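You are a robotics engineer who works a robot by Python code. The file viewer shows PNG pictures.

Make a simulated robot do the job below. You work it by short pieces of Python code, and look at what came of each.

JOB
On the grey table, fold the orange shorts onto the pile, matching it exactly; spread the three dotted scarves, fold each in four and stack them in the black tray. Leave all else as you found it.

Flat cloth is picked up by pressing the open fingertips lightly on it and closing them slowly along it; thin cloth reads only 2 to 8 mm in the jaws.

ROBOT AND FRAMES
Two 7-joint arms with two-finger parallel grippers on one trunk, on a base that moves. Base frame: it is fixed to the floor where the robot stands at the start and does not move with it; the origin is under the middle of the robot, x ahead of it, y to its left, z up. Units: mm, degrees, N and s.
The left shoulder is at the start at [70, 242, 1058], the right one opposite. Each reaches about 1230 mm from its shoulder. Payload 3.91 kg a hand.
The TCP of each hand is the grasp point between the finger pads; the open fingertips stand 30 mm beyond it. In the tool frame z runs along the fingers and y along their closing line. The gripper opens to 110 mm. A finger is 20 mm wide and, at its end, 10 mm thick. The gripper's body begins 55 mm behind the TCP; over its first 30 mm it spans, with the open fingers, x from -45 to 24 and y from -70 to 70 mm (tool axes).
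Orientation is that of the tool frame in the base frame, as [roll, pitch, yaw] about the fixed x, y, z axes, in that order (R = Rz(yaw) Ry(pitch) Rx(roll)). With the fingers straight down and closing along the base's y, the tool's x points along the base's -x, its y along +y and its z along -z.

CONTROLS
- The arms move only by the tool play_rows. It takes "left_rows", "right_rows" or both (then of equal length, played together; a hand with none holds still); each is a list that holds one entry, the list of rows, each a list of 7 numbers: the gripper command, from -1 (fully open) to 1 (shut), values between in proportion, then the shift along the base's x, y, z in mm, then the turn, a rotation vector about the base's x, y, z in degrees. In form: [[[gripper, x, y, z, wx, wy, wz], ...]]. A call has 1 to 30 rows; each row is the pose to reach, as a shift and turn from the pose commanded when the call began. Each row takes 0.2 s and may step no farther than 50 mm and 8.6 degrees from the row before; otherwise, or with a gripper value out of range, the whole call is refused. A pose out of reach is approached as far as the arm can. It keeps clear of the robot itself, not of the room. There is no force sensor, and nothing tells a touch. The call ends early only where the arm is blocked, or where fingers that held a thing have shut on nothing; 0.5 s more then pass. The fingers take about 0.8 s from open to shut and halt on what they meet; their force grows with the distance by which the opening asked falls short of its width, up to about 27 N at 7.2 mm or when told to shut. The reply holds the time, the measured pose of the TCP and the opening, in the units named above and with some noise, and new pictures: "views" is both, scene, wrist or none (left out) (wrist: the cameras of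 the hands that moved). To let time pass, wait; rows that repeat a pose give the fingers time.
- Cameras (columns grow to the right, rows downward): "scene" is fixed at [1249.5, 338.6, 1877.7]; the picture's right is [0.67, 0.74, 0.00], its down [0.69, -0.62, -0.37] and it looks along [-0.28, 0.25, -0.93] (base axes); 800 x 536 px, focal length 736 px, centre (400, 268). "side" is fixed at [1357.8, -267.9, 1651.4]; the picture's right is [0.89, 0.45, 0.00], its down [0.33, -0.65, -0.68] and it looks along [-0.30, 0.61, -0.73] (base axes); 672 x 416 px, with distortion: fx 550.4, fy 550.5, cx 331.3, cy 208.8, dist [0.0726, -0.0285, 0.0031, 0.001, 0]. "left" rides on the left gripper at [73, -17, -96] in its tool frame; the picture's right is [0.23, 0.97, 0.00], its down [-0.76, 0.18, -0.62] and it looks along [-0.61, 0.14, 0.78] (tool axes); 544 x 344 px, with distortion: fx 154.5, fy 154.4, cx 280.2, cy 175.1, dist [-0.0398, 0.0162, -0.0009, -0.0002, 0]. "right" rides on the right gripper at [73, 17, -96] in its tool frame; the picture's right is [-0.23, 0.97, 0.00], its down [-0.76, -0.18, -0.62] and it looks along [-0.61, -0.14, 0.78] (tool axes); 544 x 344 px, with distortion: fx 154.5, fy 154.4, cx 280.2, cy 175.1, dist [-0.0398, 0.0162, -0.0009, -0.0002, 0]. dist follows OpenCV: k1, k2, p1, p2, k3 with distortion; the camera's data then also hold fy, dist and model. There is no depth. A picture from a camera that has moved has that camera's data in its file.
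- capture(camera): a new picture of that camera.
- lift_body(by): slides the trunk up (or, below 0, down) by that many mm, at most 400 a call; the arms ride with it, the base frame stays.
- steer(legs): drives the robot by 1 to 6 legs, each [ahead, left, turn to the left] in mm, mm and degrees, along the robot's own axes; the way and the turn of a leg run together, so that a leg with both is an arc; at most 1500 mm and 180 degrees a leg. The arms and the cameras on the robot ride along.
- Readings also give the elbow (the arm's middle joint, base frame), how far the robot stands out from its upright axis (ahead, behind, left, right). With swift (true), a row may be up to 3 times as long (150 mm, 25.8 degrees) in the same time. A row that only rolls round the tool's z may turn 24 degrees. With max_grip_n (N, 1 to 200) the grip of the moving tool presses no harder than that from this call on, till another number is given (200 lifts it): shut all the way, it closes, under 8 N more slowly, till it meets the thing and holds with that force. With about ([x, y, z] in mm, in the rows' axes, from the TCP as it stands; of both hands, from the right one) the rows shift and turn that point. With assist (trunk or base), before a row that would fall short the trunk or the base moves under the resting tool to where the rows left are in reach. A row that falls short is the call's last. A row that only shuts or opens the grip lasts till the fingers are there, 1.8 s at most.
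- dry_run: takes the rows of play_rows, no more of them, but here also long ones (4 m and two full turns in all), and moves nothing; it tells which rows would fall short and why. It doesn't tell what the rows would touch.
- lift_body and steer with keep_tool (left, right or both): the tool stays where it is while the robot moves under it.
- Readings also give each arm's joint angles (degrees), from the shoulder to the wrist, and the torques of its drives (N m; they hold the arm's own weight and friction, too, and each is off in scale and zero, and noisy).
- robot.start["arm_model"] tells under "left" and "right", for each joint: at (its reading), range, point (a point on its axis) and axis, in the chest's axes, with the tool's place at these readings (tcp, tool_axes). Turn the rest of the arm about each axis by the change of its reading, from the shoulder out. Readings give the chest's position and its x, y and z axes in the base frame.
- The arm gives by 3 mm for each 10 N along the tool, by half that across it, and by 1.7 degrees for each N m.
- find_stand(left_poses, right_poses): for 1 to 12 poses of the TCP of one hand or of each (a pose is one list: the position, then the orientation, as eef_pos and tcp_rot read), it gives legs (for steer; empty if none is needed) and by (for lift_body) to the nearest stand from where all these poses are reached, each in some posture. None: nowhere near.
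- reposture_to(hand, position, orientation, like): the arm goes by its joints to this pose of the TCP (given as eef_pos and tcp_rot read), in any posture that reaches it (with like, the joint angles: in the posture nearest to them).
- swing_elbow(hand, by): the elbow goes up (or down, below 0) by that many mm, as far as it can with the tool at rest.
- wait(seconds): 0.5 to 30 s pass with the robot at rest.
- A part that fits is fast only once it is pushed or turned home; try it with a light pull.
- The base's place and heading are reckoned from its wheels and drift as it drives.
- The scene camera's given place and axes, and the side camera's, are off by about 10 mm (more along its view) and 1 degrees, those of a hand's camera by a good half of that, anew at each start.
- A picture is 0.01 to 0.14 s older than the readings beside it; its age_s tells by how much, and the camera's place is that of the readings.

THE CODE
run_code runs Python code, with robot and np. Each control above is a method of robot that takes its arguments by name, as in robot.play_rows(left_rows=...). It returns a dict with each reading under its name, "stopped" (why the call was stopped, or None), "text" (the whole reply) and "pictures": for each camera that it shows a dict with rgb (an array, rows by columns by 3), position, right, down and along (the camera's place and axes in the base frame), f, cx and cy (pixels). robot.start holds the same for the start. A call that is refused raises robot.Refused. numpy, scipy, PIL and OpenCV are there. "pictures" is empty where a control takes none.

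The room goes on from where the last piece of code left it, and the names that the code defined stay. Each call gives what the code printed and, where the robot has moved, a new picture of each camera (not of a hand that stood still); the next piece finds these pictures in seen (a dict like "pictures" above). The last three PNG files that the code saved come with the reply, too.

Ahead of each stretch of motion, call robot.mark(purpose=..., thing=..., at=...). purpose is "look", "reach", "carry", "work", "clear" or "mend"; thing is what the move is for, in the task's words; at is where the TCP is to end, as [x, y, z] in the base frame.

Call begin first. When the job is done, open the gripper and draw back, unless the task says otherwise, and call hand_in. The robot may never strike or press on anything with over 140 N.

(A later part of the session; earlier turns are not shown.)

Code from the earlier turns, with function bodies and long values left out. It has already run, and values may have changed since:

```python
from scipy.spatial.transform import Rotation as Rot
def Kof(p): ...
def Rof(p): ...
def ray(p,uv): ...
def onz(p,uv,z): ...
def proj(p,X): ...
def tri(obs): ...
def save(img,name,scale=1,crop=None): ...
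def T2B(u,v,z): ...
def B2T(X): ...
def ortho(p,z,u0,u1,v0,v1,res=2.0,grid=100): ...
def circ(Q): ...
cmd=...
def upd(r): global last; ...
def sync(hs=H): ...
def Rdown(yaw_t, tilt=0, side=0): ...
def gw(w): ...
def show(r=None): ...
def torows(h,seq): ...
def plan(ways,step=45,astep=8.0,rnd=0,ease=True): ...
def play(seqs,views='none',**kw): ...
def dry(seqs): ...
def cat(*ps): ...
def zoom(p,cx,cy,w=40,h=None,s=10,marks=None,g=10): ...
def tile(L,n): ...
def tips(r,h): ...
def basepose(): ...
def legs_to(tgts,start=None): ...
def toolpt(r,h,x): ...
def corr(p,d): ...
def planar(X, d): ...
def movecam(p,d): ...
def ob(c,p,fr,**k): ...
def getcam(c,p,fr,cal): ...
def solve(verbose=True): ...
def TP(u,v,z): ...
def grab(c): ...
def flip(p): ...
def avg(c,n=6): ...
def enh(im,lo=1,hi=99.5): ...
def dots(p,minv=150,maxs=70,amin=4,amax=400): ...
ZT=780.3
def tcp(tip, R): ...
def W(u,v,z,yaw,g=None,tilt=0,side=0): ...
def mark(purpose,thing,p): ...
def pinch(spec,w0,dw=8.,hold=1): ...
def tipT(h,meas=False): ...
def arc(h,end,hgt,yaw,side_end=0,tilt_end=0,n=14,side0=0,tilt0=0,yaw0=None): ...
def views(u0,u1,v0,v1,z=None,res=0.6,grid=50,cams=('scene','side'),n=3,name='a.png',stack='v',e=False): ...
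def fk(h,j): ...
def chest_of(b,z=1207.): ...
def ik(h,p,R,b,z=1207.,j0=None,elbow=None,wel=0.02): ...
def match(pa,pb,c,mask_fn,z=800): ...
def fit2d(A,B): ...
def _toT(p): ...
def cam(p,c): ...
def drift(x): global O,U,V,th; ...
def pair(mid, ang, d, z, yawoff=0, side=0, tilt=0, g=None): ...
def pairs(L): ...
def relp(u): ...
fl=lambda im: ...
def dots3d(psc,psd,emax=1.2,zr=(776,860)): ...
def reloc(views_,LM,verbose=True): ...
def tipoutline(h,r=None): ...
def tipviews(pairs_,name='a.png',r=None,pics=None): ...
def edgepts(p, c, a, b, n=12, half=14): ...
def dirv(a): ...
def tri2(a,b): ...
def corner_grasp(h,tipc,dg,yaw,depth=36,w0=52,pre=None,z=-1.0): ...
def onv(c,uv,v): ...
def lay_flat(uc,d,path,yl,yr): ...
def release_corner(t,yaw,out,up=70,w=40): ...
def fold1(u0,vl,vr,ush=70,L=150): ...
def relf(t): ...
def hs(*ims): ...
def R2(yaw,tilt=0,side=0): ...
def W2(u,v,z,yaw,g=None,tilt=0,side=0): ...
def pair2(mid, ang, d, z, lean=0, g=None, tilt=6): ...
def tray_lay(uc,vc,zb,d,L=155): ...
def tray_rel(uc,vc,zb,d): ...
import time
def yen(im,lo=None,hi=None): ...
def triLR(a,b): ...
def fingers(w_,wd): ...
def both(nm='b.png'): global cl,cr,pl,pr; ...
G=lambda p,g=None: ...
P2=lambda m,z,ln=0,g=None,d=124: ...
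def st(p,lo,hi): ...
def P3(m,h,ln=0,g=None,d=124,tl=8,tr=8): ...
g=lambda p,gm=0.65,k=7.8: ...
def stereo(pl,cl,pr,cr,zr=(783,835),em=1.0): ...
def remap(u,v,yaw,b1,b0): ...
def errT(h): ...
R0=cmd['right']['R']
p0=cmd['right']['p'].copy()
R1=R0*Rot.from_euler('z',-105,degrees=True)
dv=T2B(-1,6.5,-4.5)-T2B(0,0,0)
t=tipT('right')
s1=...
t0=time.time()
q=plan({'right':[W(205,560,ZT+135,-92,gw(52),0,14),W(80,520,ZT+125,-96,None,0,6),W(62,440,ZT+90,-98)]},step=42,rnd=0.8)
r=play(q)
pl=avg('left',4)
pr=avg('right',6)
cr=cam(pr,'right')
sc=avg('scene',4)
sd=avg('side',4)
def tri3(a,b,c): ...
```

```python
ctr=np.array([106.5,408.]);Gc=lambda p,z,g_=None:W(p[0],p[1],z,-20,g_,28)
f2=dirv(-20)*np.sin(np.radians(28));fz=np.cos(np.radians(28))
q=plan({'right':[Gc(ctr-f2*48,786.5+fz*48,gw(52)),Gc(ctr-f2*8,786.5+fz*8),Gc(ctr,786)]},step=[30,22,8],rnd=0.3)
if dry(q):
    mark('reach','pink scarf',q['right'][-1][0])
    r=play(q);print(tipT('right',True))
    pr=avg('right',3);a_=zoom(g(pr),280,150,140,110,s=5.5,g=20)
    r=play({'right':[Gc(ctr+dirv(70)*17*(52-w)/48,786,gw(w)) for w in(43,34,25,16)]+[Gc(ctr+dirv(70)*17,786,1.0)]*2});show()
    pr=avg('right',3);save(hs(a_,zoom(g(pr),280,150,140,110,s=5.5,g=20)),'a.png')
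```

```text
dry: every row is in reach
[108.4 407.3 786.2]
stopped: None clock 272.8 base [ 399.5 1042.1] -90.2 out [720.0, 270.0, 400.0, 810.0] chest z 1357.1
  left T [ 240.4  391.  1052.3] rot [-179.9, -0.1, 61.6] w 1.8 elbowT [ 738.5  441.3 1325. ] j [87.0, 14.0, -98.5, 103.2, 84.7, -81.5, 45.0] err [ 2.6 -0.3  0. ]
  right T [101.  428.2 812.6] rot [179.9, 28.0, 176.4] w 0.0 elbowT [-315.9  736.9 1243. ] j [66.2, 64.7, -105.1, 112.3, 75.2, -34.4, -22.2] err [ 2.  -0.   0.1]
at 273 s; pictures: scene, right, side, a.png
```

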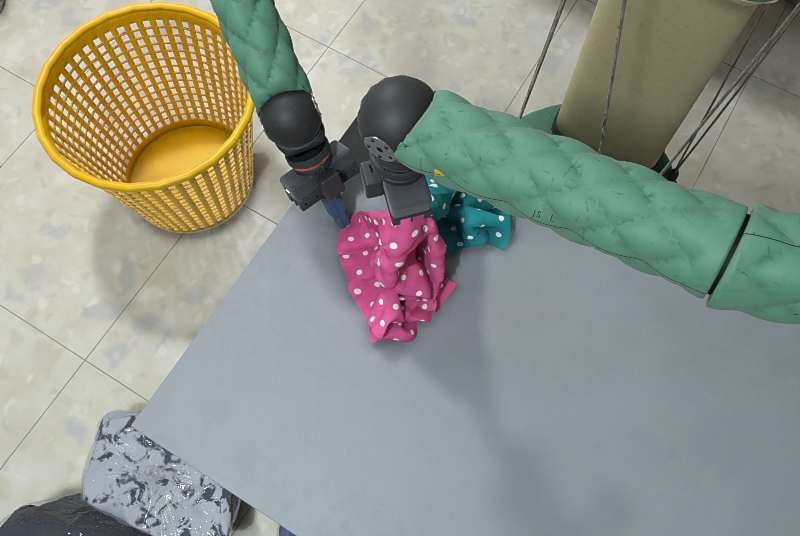

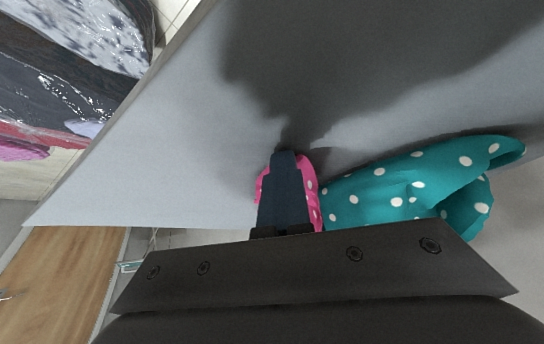

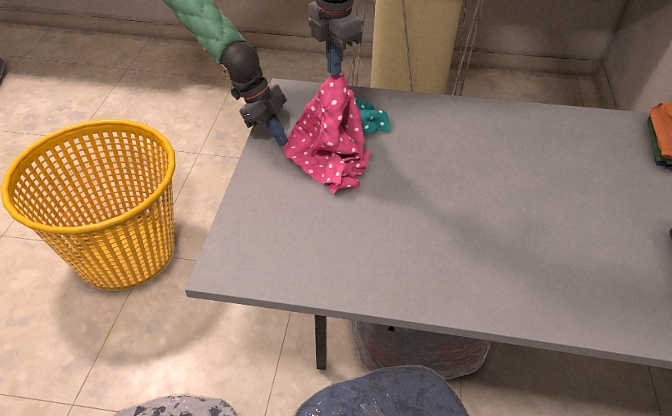

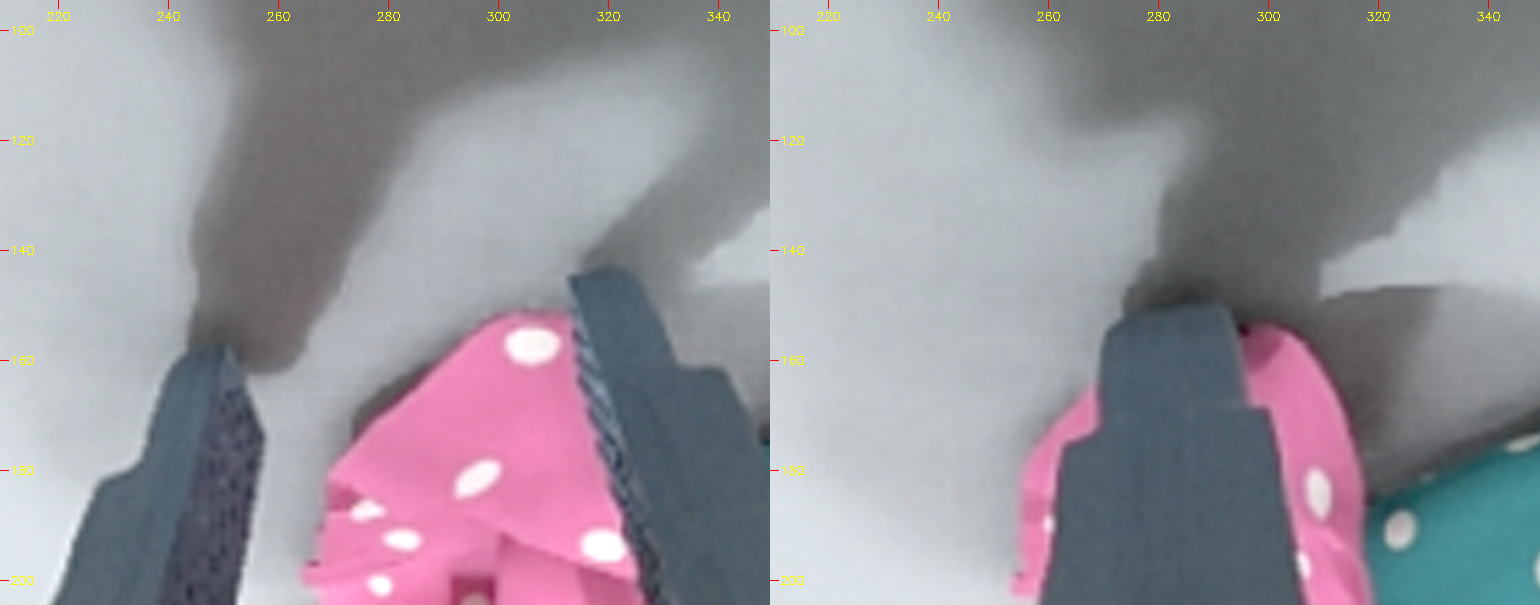

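```python
t=tipT('right')
q=plan({'right':[W(t[0]-14,t[1]+4,t[2]+42,-20,None,24)]},step=16)
mark('work','pink scarf',q['right'][-1][0])
r=play(q);show()
pr=avg('right',4);cr=cam(pr,'right');sc=avg('scene',4);sd=avg('side',4)
save(hs(zoom(g(pr),280,150,120,120,s=5.5,g=20),zoom(sd,285,135,60,66,s=10,g=10)),'a.png')
```

```text
stopped: None clock 274.5 base [ 399.5 1042.1] -90.2 out [720.0, 270.0, 400.0, 820.0] chest z 1357.1
  left T [ 240.4  390.6 1052.1] rot [-179.9, -0.1, 61.6] w 1.8 elbowT [ 738.5  441.3 1325. ] j [87.0, 14.0, -98.5, 103.2, 84.7, -81.5, 45.0] err [ 2.7 -0.6 -0.2]
  right T [ 89.  431.7 855.9] rot [-179.9, 24.3, 176.5] w 0.0 elbowT [-326.5  750.4 1263. ] j [69.2, 67.2, -103.9, 116.0, 74.7, -41.3, -20.2] err [2.2 0.2 0.5]
at 274 s; pictures: scene, right, side, a.png
```

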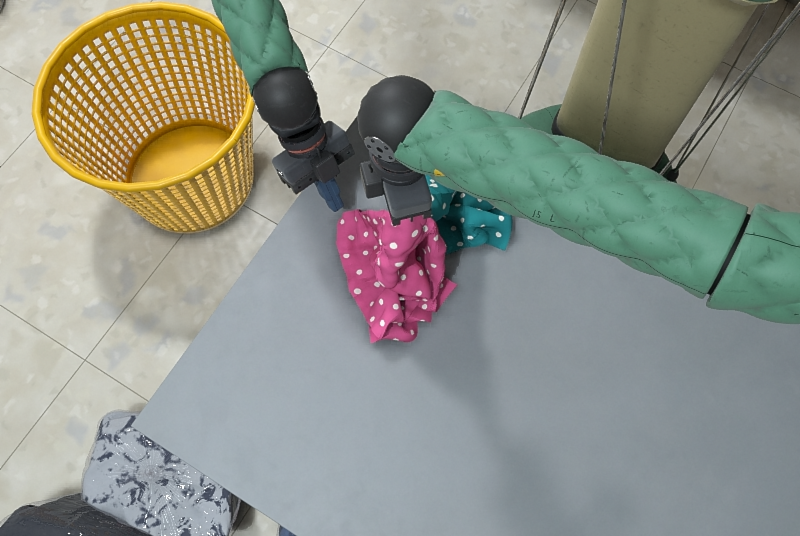

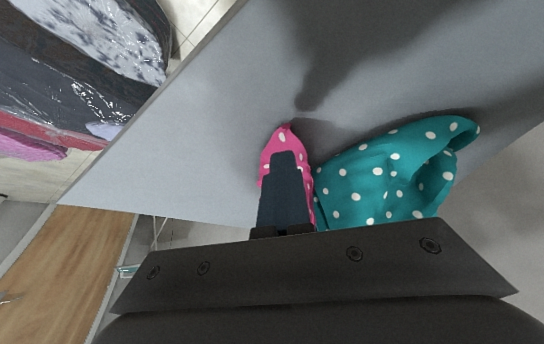

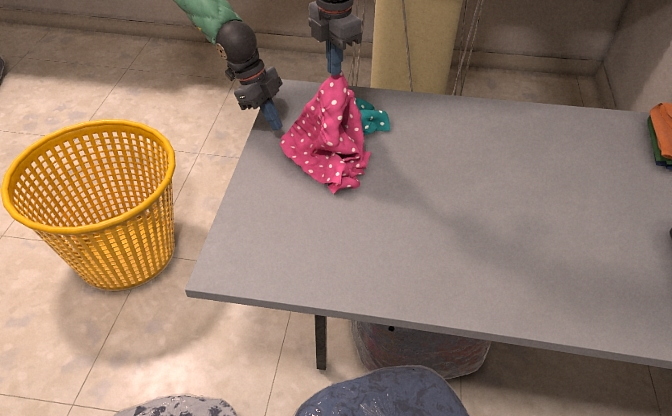

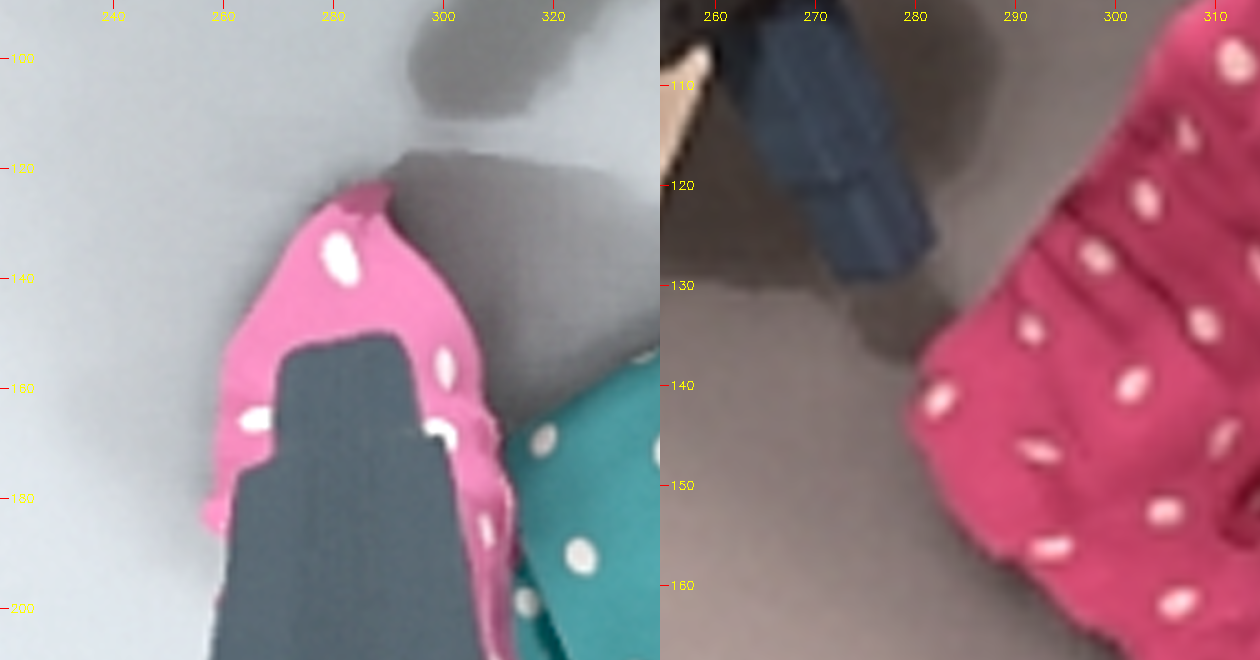

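```python
print('dot',tri3(None,(282.4,141.3),(281.3,136.3)))
print('dot2',tri3(None,(291.5,134.3),(300.3,156)))
print('r3',tri3(None,(293.5,156.2),(266,165.7)))
for px in[(290,122.8),(283,124),(280,127.5),(272,136),(261,152),(297,138),(305,150)]: print(px,[B2T(onz(cr,px,z)).round()[:2].tolist() for z in(782,790,800,810)])
D=dots3d(sc,sd,zr=(776,900));print(D[(D[:,0]<200)&(D[:,1]>340)].round())
save(hs(ortho(cam(sc,'scene'),ZT+6,60,200,340,480,0.2,20),ortho(cam(sd,'side'),ZT+6,60,200,340,480,0.2,20)),'a.png')
```

```text
dot (array([112.3, 422.8, 790.2]), array([0.2, 0.2]))
dot2 (array([134.1, 431.8, 808. ]), array([0.5, 0.5]))
r3 (array([149.8, 374.3, 790.2]), array([0.3, 0.3]))
(290, 122.8) [[109.0, 437.0], [102.0, 440.0], [93.0, 443.0], [84.0, 447.0]]
(283, 124) [[106.0, 430.0], [99.0, 433.0], [90.0, 437.0], [81.0, 442.0]]
(280, 127.5) [[108.0, 425.0], [101.0, 428.0], [92.0, 433.0], [83.0, 438.0]]
(272, 136) [[114.0, 410.0], [106.0, 415.0], [97.0, 421.0], [87.0, 427.0]]
(261, 152) [[130.0, 382.0], [121.0, 388.0], [110.0, 396.0], [100.0, 405.0]]
(297, 138) [[135.0, 432.0], [126.0, 435.0], [115.0, 439.0], [104.0, 443.0]]
(305, 150) [[163.0, 430.0], [152.0, 433.0], [139.0, 437.0], [125.0, 442.0]]
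[[151. 432. 831.]
 [133. 432. 807.]
 [165. 423. 857.]
 [171. 456. 794.]
 [179. 419. 825.]
 [162. 418. 805.]
 [173. 396. 786.]
 [150. 374. 789.]
 [182. 362. 788.]]
at 274 s; pictures: a.png
```

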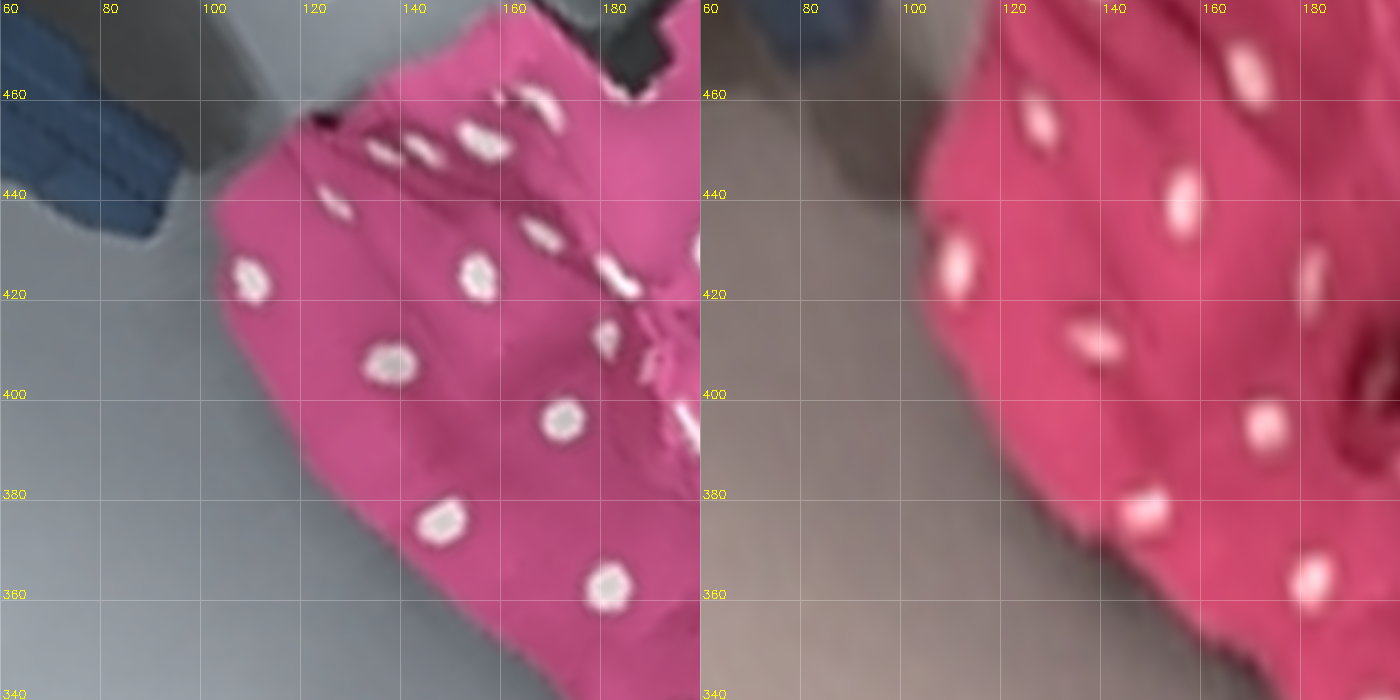

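```python
c2=np.array([104,431.]);dg=-25;ctr=c2+dirv(dg)*(35-26)-np.array([2.1,-0.3])
s_=[s for s in(1,-1) if min(fingers(W(*ctr,ZT,-115,None,0,s),52),key=lambda a:a[0])[2]<ZT][0]
q=plan({'right':[W(*(ctr-dirv(dg)*5),ZT+46,-115,gw(52),0,s_),W(*ctr,ZT+8,-115,None,0,s_),W(*ctr,ZT-1.6,-115,None,0,s_)]},step=[40,20,8],astep=8.2,rnd=0.3)
if dry(q):
    mark('reach','pink scarf',q['right'][-1][0])
    r=play(q);print(tipT('right',True))
    pr=avg('right',3);a_=zoom(g(pr),280,150,140,110,s=5.5,g=20)
    save(a_,'a.png')
```

```text
dry: every row is in reach
[112.5 426.6 781.1]
at 278 s; pictures: scene, right, side, a.png
```

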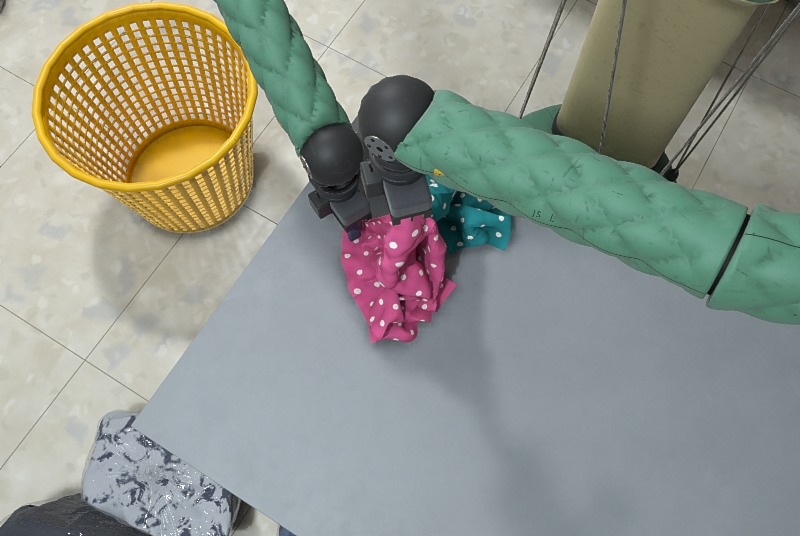

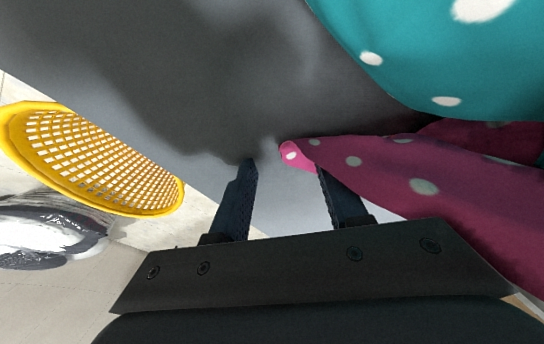

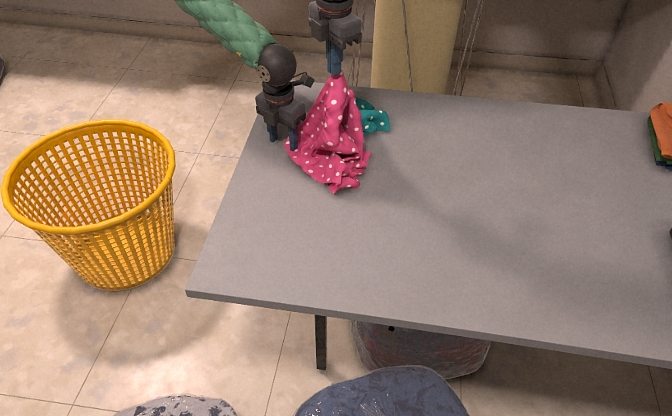

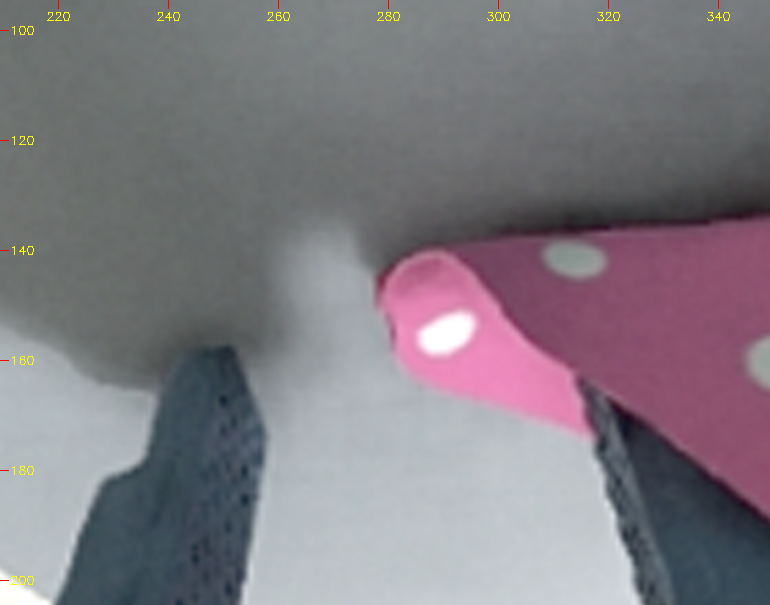

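```python
r=play(pinch({'right':dirv(dg)},52,dw=7));show();print(tipT('right',True))
pr=avg('right',3);save(zoom(g(pr),280,150,140,110,s=5.5,g=20),'a.png')
```

```text
stopped: None clock 279.7 base [ 399.5 1042.1] -90.2 out [720.0, 270.0, 400.0, 750.0] chest z 1357.1
  left T [ 240.6  390.8 1052.1] rot [-179.9, -0.1, 61.6] w 1.8 elbowT [ 737.3  440.6 1325. ] j [87.0, 13.9, -98.5, 103.1, 84.7, -81.5, 45.1] err [ 2.8 -0.4 -0.2]
  right T [133.3 416.9 811.5] rot [178.7, -0.1, 81.5] w 4.2 elbowT [-262.5  670.1 1199. ] j [63.1, 54.7, -97.2, 111.4, 63.1, -68.2, 87.5] err [ 3.1 -0.3  2.8]
[133.9 416.6 781.5]
at 280 s; pictures: scene, right, side, a.png
```

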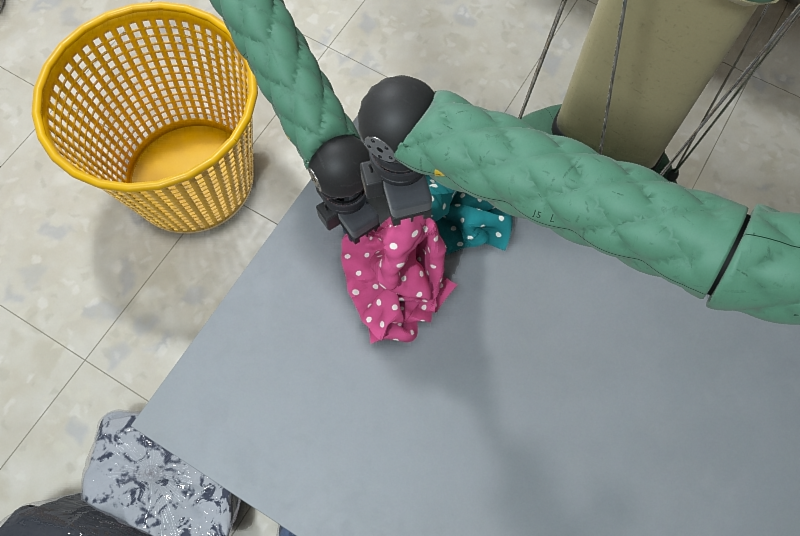

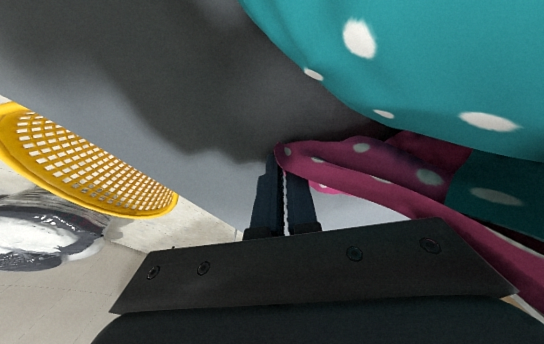

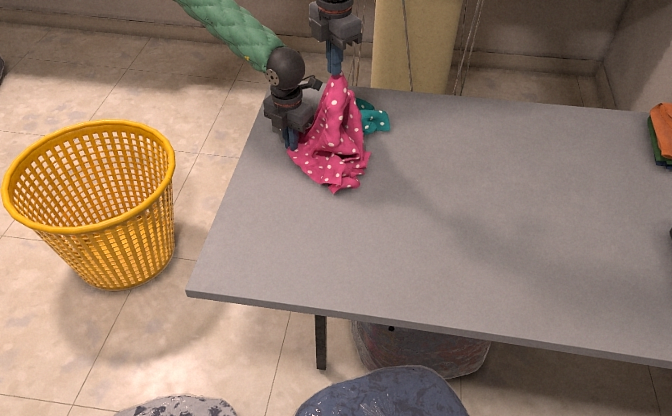

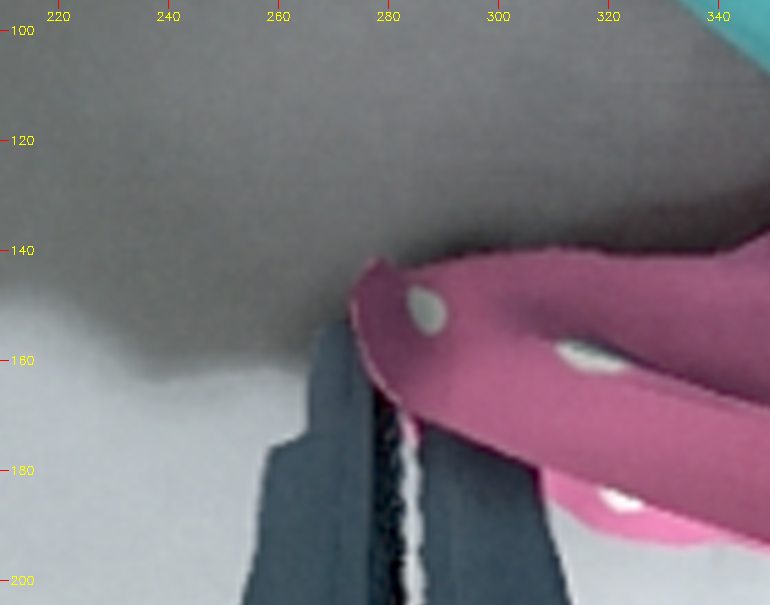

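```python
ways={'left':[W(285,385,ZT+275,-150),W(430,320,ZT+420,-190),W(552,245,ZT+515,-215)],
      'right':[W(135,405,ZT+140,-120),W(190,330,ZT+370,-130),W(272,245,ZT+515,-135)]}
q=plan(ways,step=40,rnd=0.8);print(len(q['left']),max(np.linalg.norm(a[0]-c[0]) for a,c in zip(q['left'],q['right'])))
if dry(q):
    mark('work','pink scarf',q['left'][-1][0])
    r=play(q);show();print(errT('left'),errT('right'))
    sd=avg('side',4);sc=avg('scene',3);pl=avg('left',3);pr=avg('right',3)
    save(hs(zoom(sd,440,130,300,260,s=3,g=50),np.vstack([pl['rgb'],pr['rgb']])),'a.png')
```

```text
16 280.0000000000001
dry: every row is in reach
stopped: None clock 283.4 base [ 399.5 1042.1] -90.2 out [860.0, 270.0, 640.0, 620.0] chest z 1357.2
  left T [ 556.7  243.8 1325.2] rot [179.9, 0.1, -18.5] w 1.8 elbowT [ 961.6  544.7 1450. ] j [102.0, 39.9, -88.3, 98.3, 100.0, -97.4, -65.7] err [ 4.9  0.2 -0.1]
  right T [ 277.3  244.4 1326.4] rot [-179.8, -0.2, 61.4] w 2.0 elbowT [-135.3  521.3 1412. ] j [95.9, 36.7, -80.0, 97.5, 96.4, -102.5, 106.8] err [5.2 0.9 1.1]
[ 4.6 -1.2 -0.1] [ 5.3 -0.5  1.1]
at 286 s; pictures: scene, right, left, side, a.png
```

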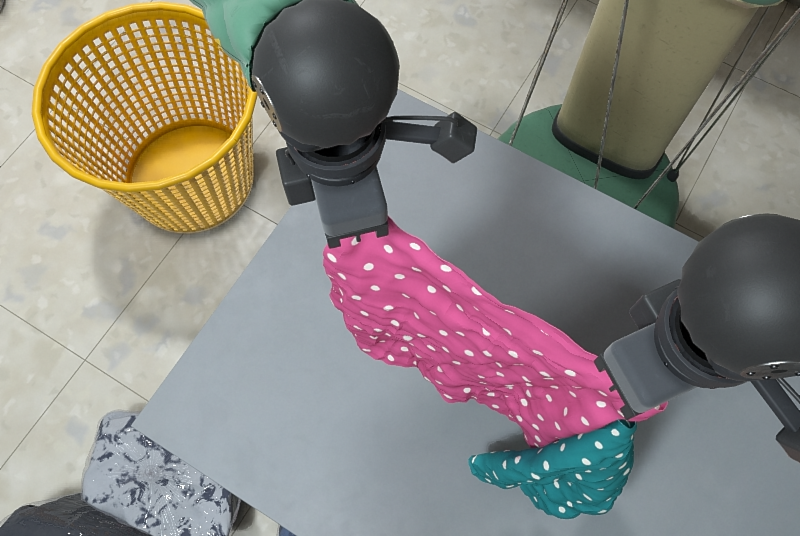

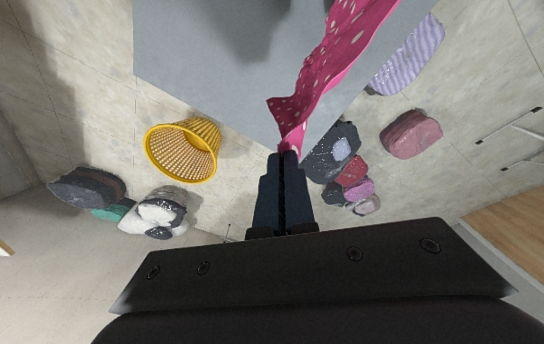

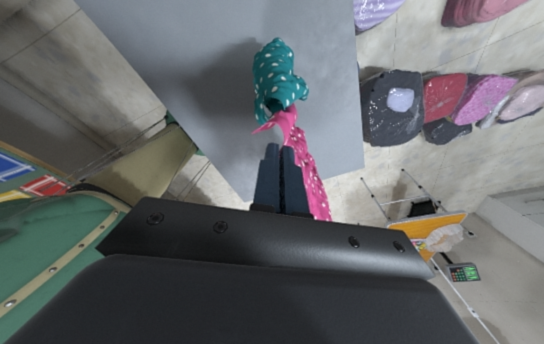

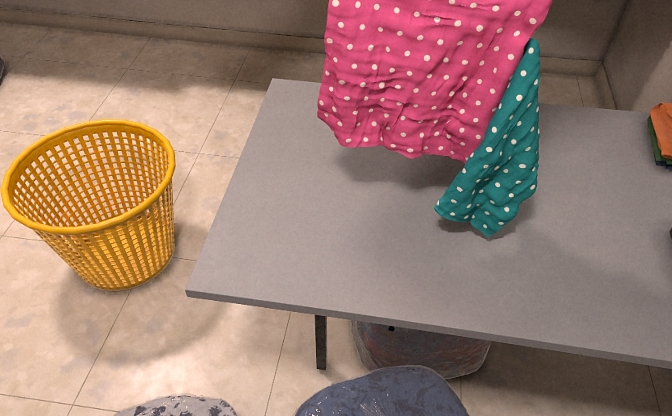

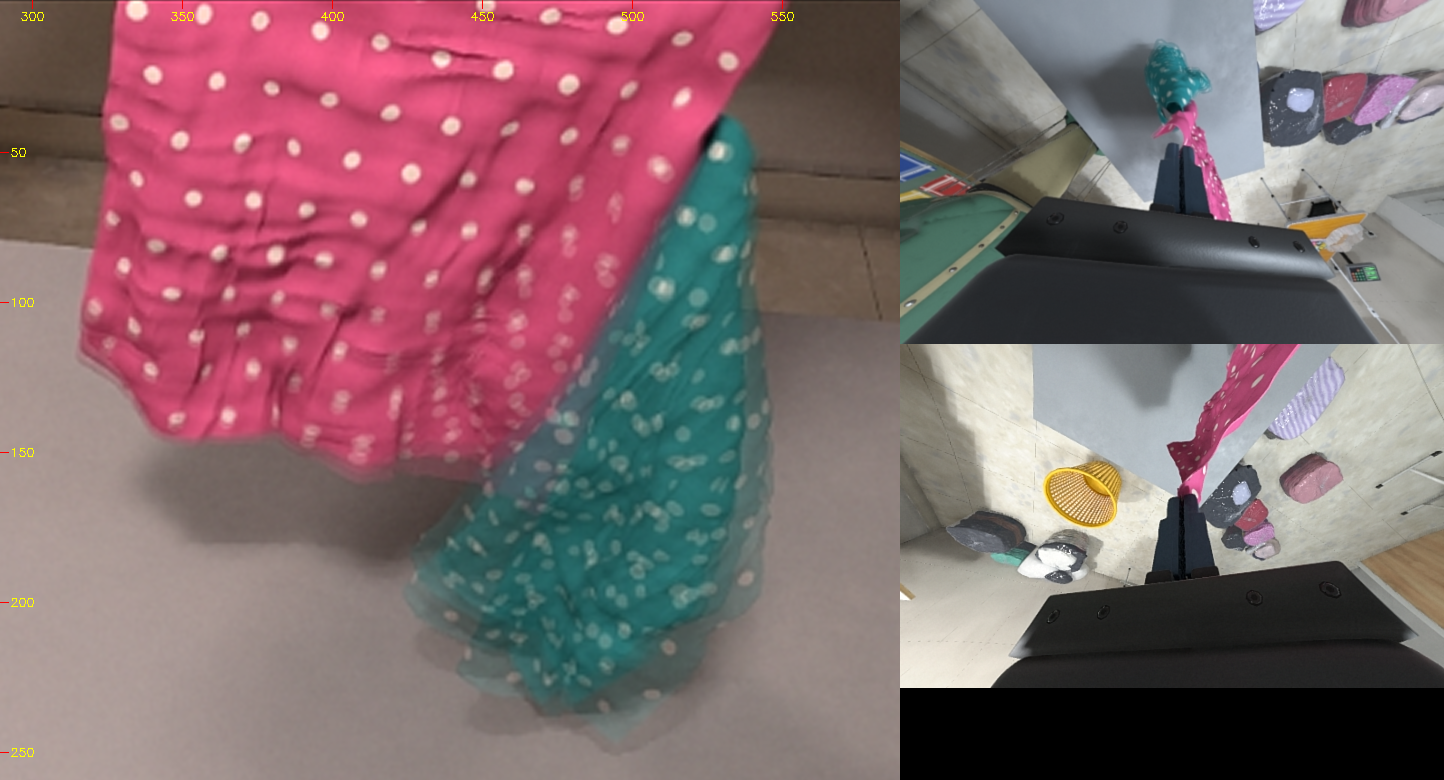

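```python
def LP(uc,v,h,d,yl=-220,yr=-135): return W(uc+d/2,v,ZT+h,yl),W(uc-d/2,v,ZT+h,yr)
q1=plan(pairs([LP(420,75,522,296)]),step=26)
dry(q1);mark('work','pink scarf',q1['left'][-1][0])
r=play(q1);print(errT('left'),errT('right'),r['left_grip_width'],r['right_grip_width'])
sd=avg('side',1);sc=avg('scene',1)
path=[LP(352,240,365,298),LP(335,275,320,298),LP(312,420,185,298),LP(300,540,72,298),LP(298,590,26,298),LP(298,612,9,298),LP(298,616,5,298)]
q=plan(pairs(path),step=[34,34,36,36,28,16,8],rnd=0.5);print(len(q['left']));dry(q)
```

```text
dry: every row is in reach
[1.3 0.  0.9] [ 8.3 -0.3  1.5] 2.0 2.2
25
dry: every row is in reach
at 290 s; pictures: scene, right, left, side
```

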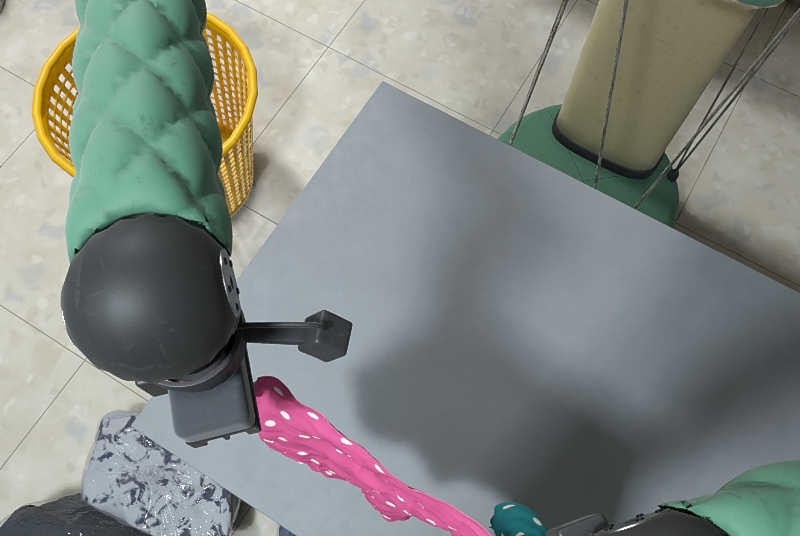

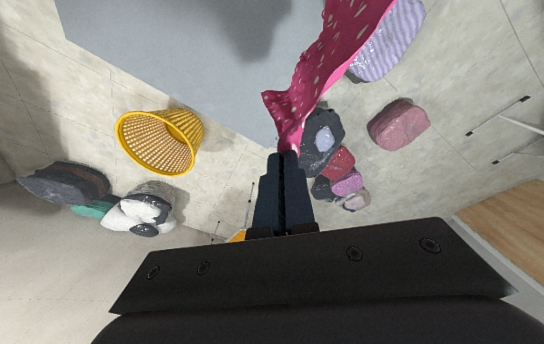

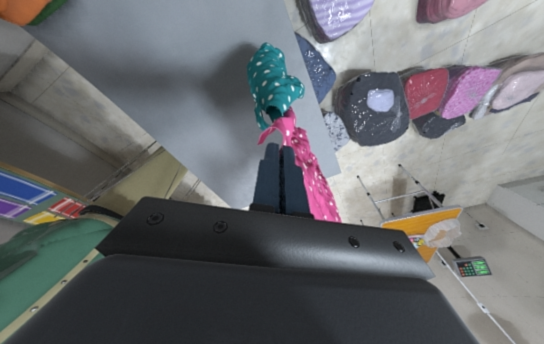

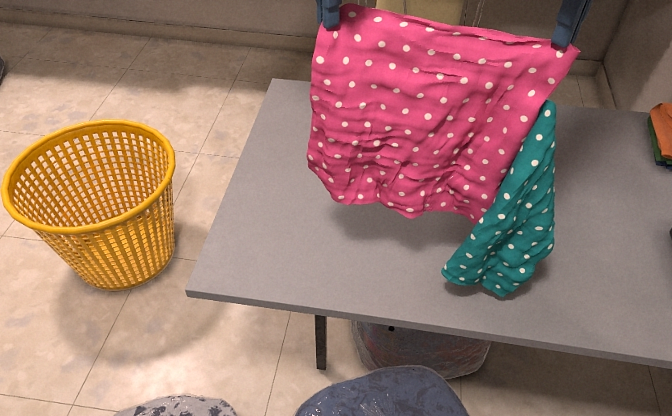

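```python
d_=286
path=[LP(412,100,502,d_),LP(352,240,365,d_),LP(335,272,320,d_),LP(312,420,185,d_),LP(300,540,74,d_),LP(296,592,27,d_),LP(296,616,9,d_),LP(296,622,5,d_)]
q=plan(pairs(path),step=[30,34,34,36,36,28,16,8],rnd=0.4)
if dry(q):
    mark('work','pink scarf',q['left'][-1][0])
    r=play(q);show();print(errT('left'),errT('right'))
    views(80,860,40,700,res=0.95,stack='h')
```

```text
dry: every row is in reach
stopped: None clock 298.2 base [ 399.5 1042.1] -90.2 out [590.0, 270.0, 600.0, 780.0] chest z 1356.9
  left T [441.  620.  817.5] rot [-179.9, 0.0, -23.6] w 1.8 elbowT [ 917.   552.4 1153. ] j [65.7, 34.0, -112.3, 127.3, 50.8, -76.2, -27.5] err [ 2.5 -1.4  2.2]
  right T [156.1 620.1 815.8] rot [179.8, -0.1, 61.2] w 2.0 elbowT [-297.8  734.7 1189. ] j [56.5, 61.1, -103.2, 132.2, 47.0, -71.7, 125.4] err [ 3.5 -0.9  0.5]
[ 2.  -2.   2.2] [ 3.2 -1.9  0.5]
at 298 s; pictures: scene, right, left, side, a.png
```

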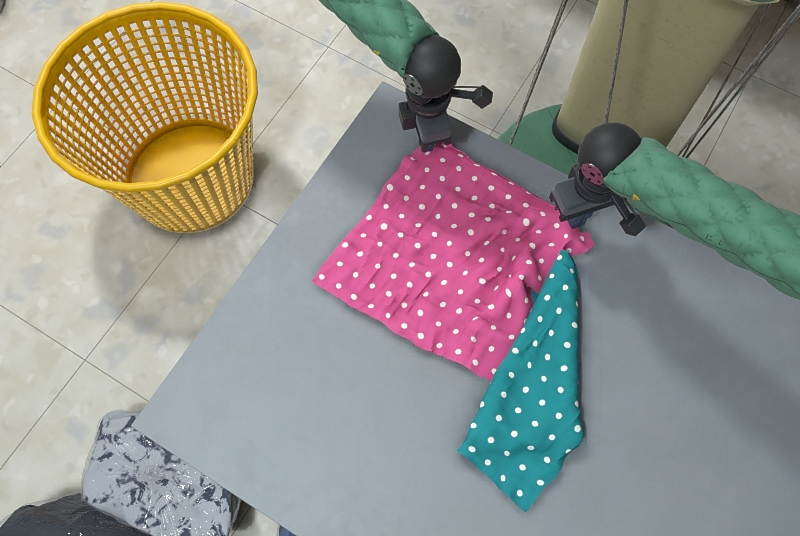

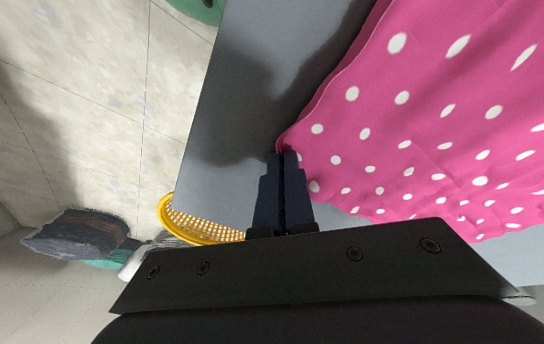

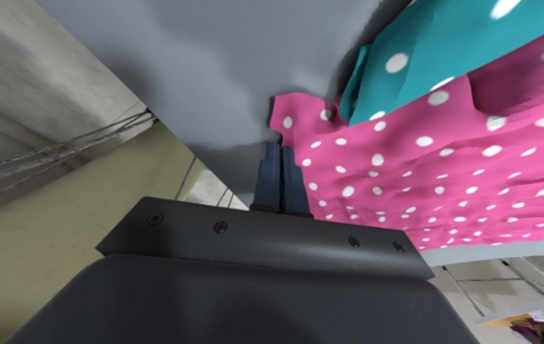

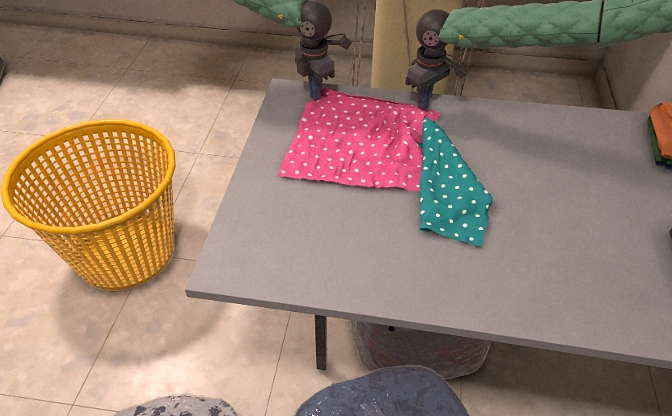

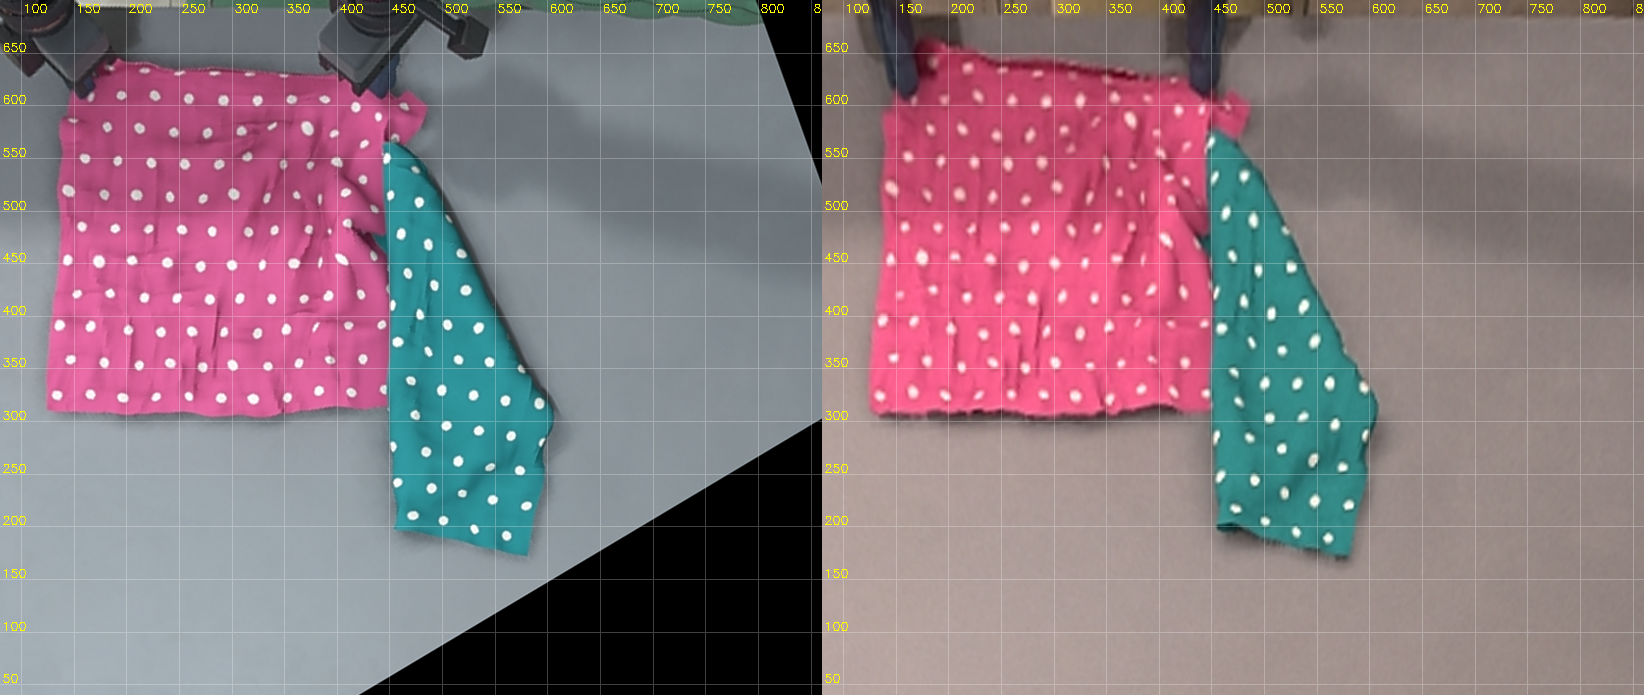

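```python
tl,tr=tipT('left'),tipT('right')
rel={'left':release_corner(tl,-220,50),'right':release_corner(tr,-135,135)}
q1=plan(rel,step=[9,14],ease=False)
mark('clear','pink scarf',q1['left'][-1][0])
r=play(q1)
T4=np.array([580,172.]);ctr4=T4+dirv(124)*(35-26)
ways={'left':[W(480,630,ZT+110,-215,gw(52)),W(700,480,ZT+170,-185),W(790,330,ZT+170,-160)],
      'right':[W(160,610,ZT+110,-135,gw(52)),W(420,330,ZT+130,-142),W(ctr4[0]-2,ctr4[1]+1,ZT+70,-146)]}
q=plan(ways,step=46,rnd=0.8)
if dry(q):
    mark('reach','teal scarf',q['right'][-1][0])
    r=play(q);show();print(errT('left'),errT('right'))
    views(80,680,120,700,res=0.75,stack='h')
    pr=avg('right',5);cr=cam(pr,'right')
    save(hs(zoom(g(pr),290,110,200,200,s=4,g=20),ortho(cr,ZT+2,480,660,110,290,0.225,20)),'b.png')
```

```text
dry: every row is in reach
stopped: None clock 304.2 base [ 399.5 1042.1] -90.2 out [920.0, 270.0, 800.0, 320.0] chest z 1356.7
  left T [793.  329.1 979.9] rot [-179.6, 0.3, 36.4] w 50.8 elbowT [1109.9  702.3 1308.9] j [81.0, 63.4, -98.4, 107.8, 80.7, -75.3, -24.0] err [ 3.1 -0.  -0.4]
  right T [575.1 179.9 879.8] rot [-179.8, 0.0, 50.6] w 52.0 elbowT [ 161.4  463.4 1174. ] j [70.2, 3.5, -89.4, 62.6, 72.3, -80.1, 116.2] err [ 2.2  0.  -0.5]
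[ 2.7 -0.7 -0.4] [ 2.  -0.5 -0.5]
at 304 s; pictures: scene, right, left, side, a.png, b.png
```

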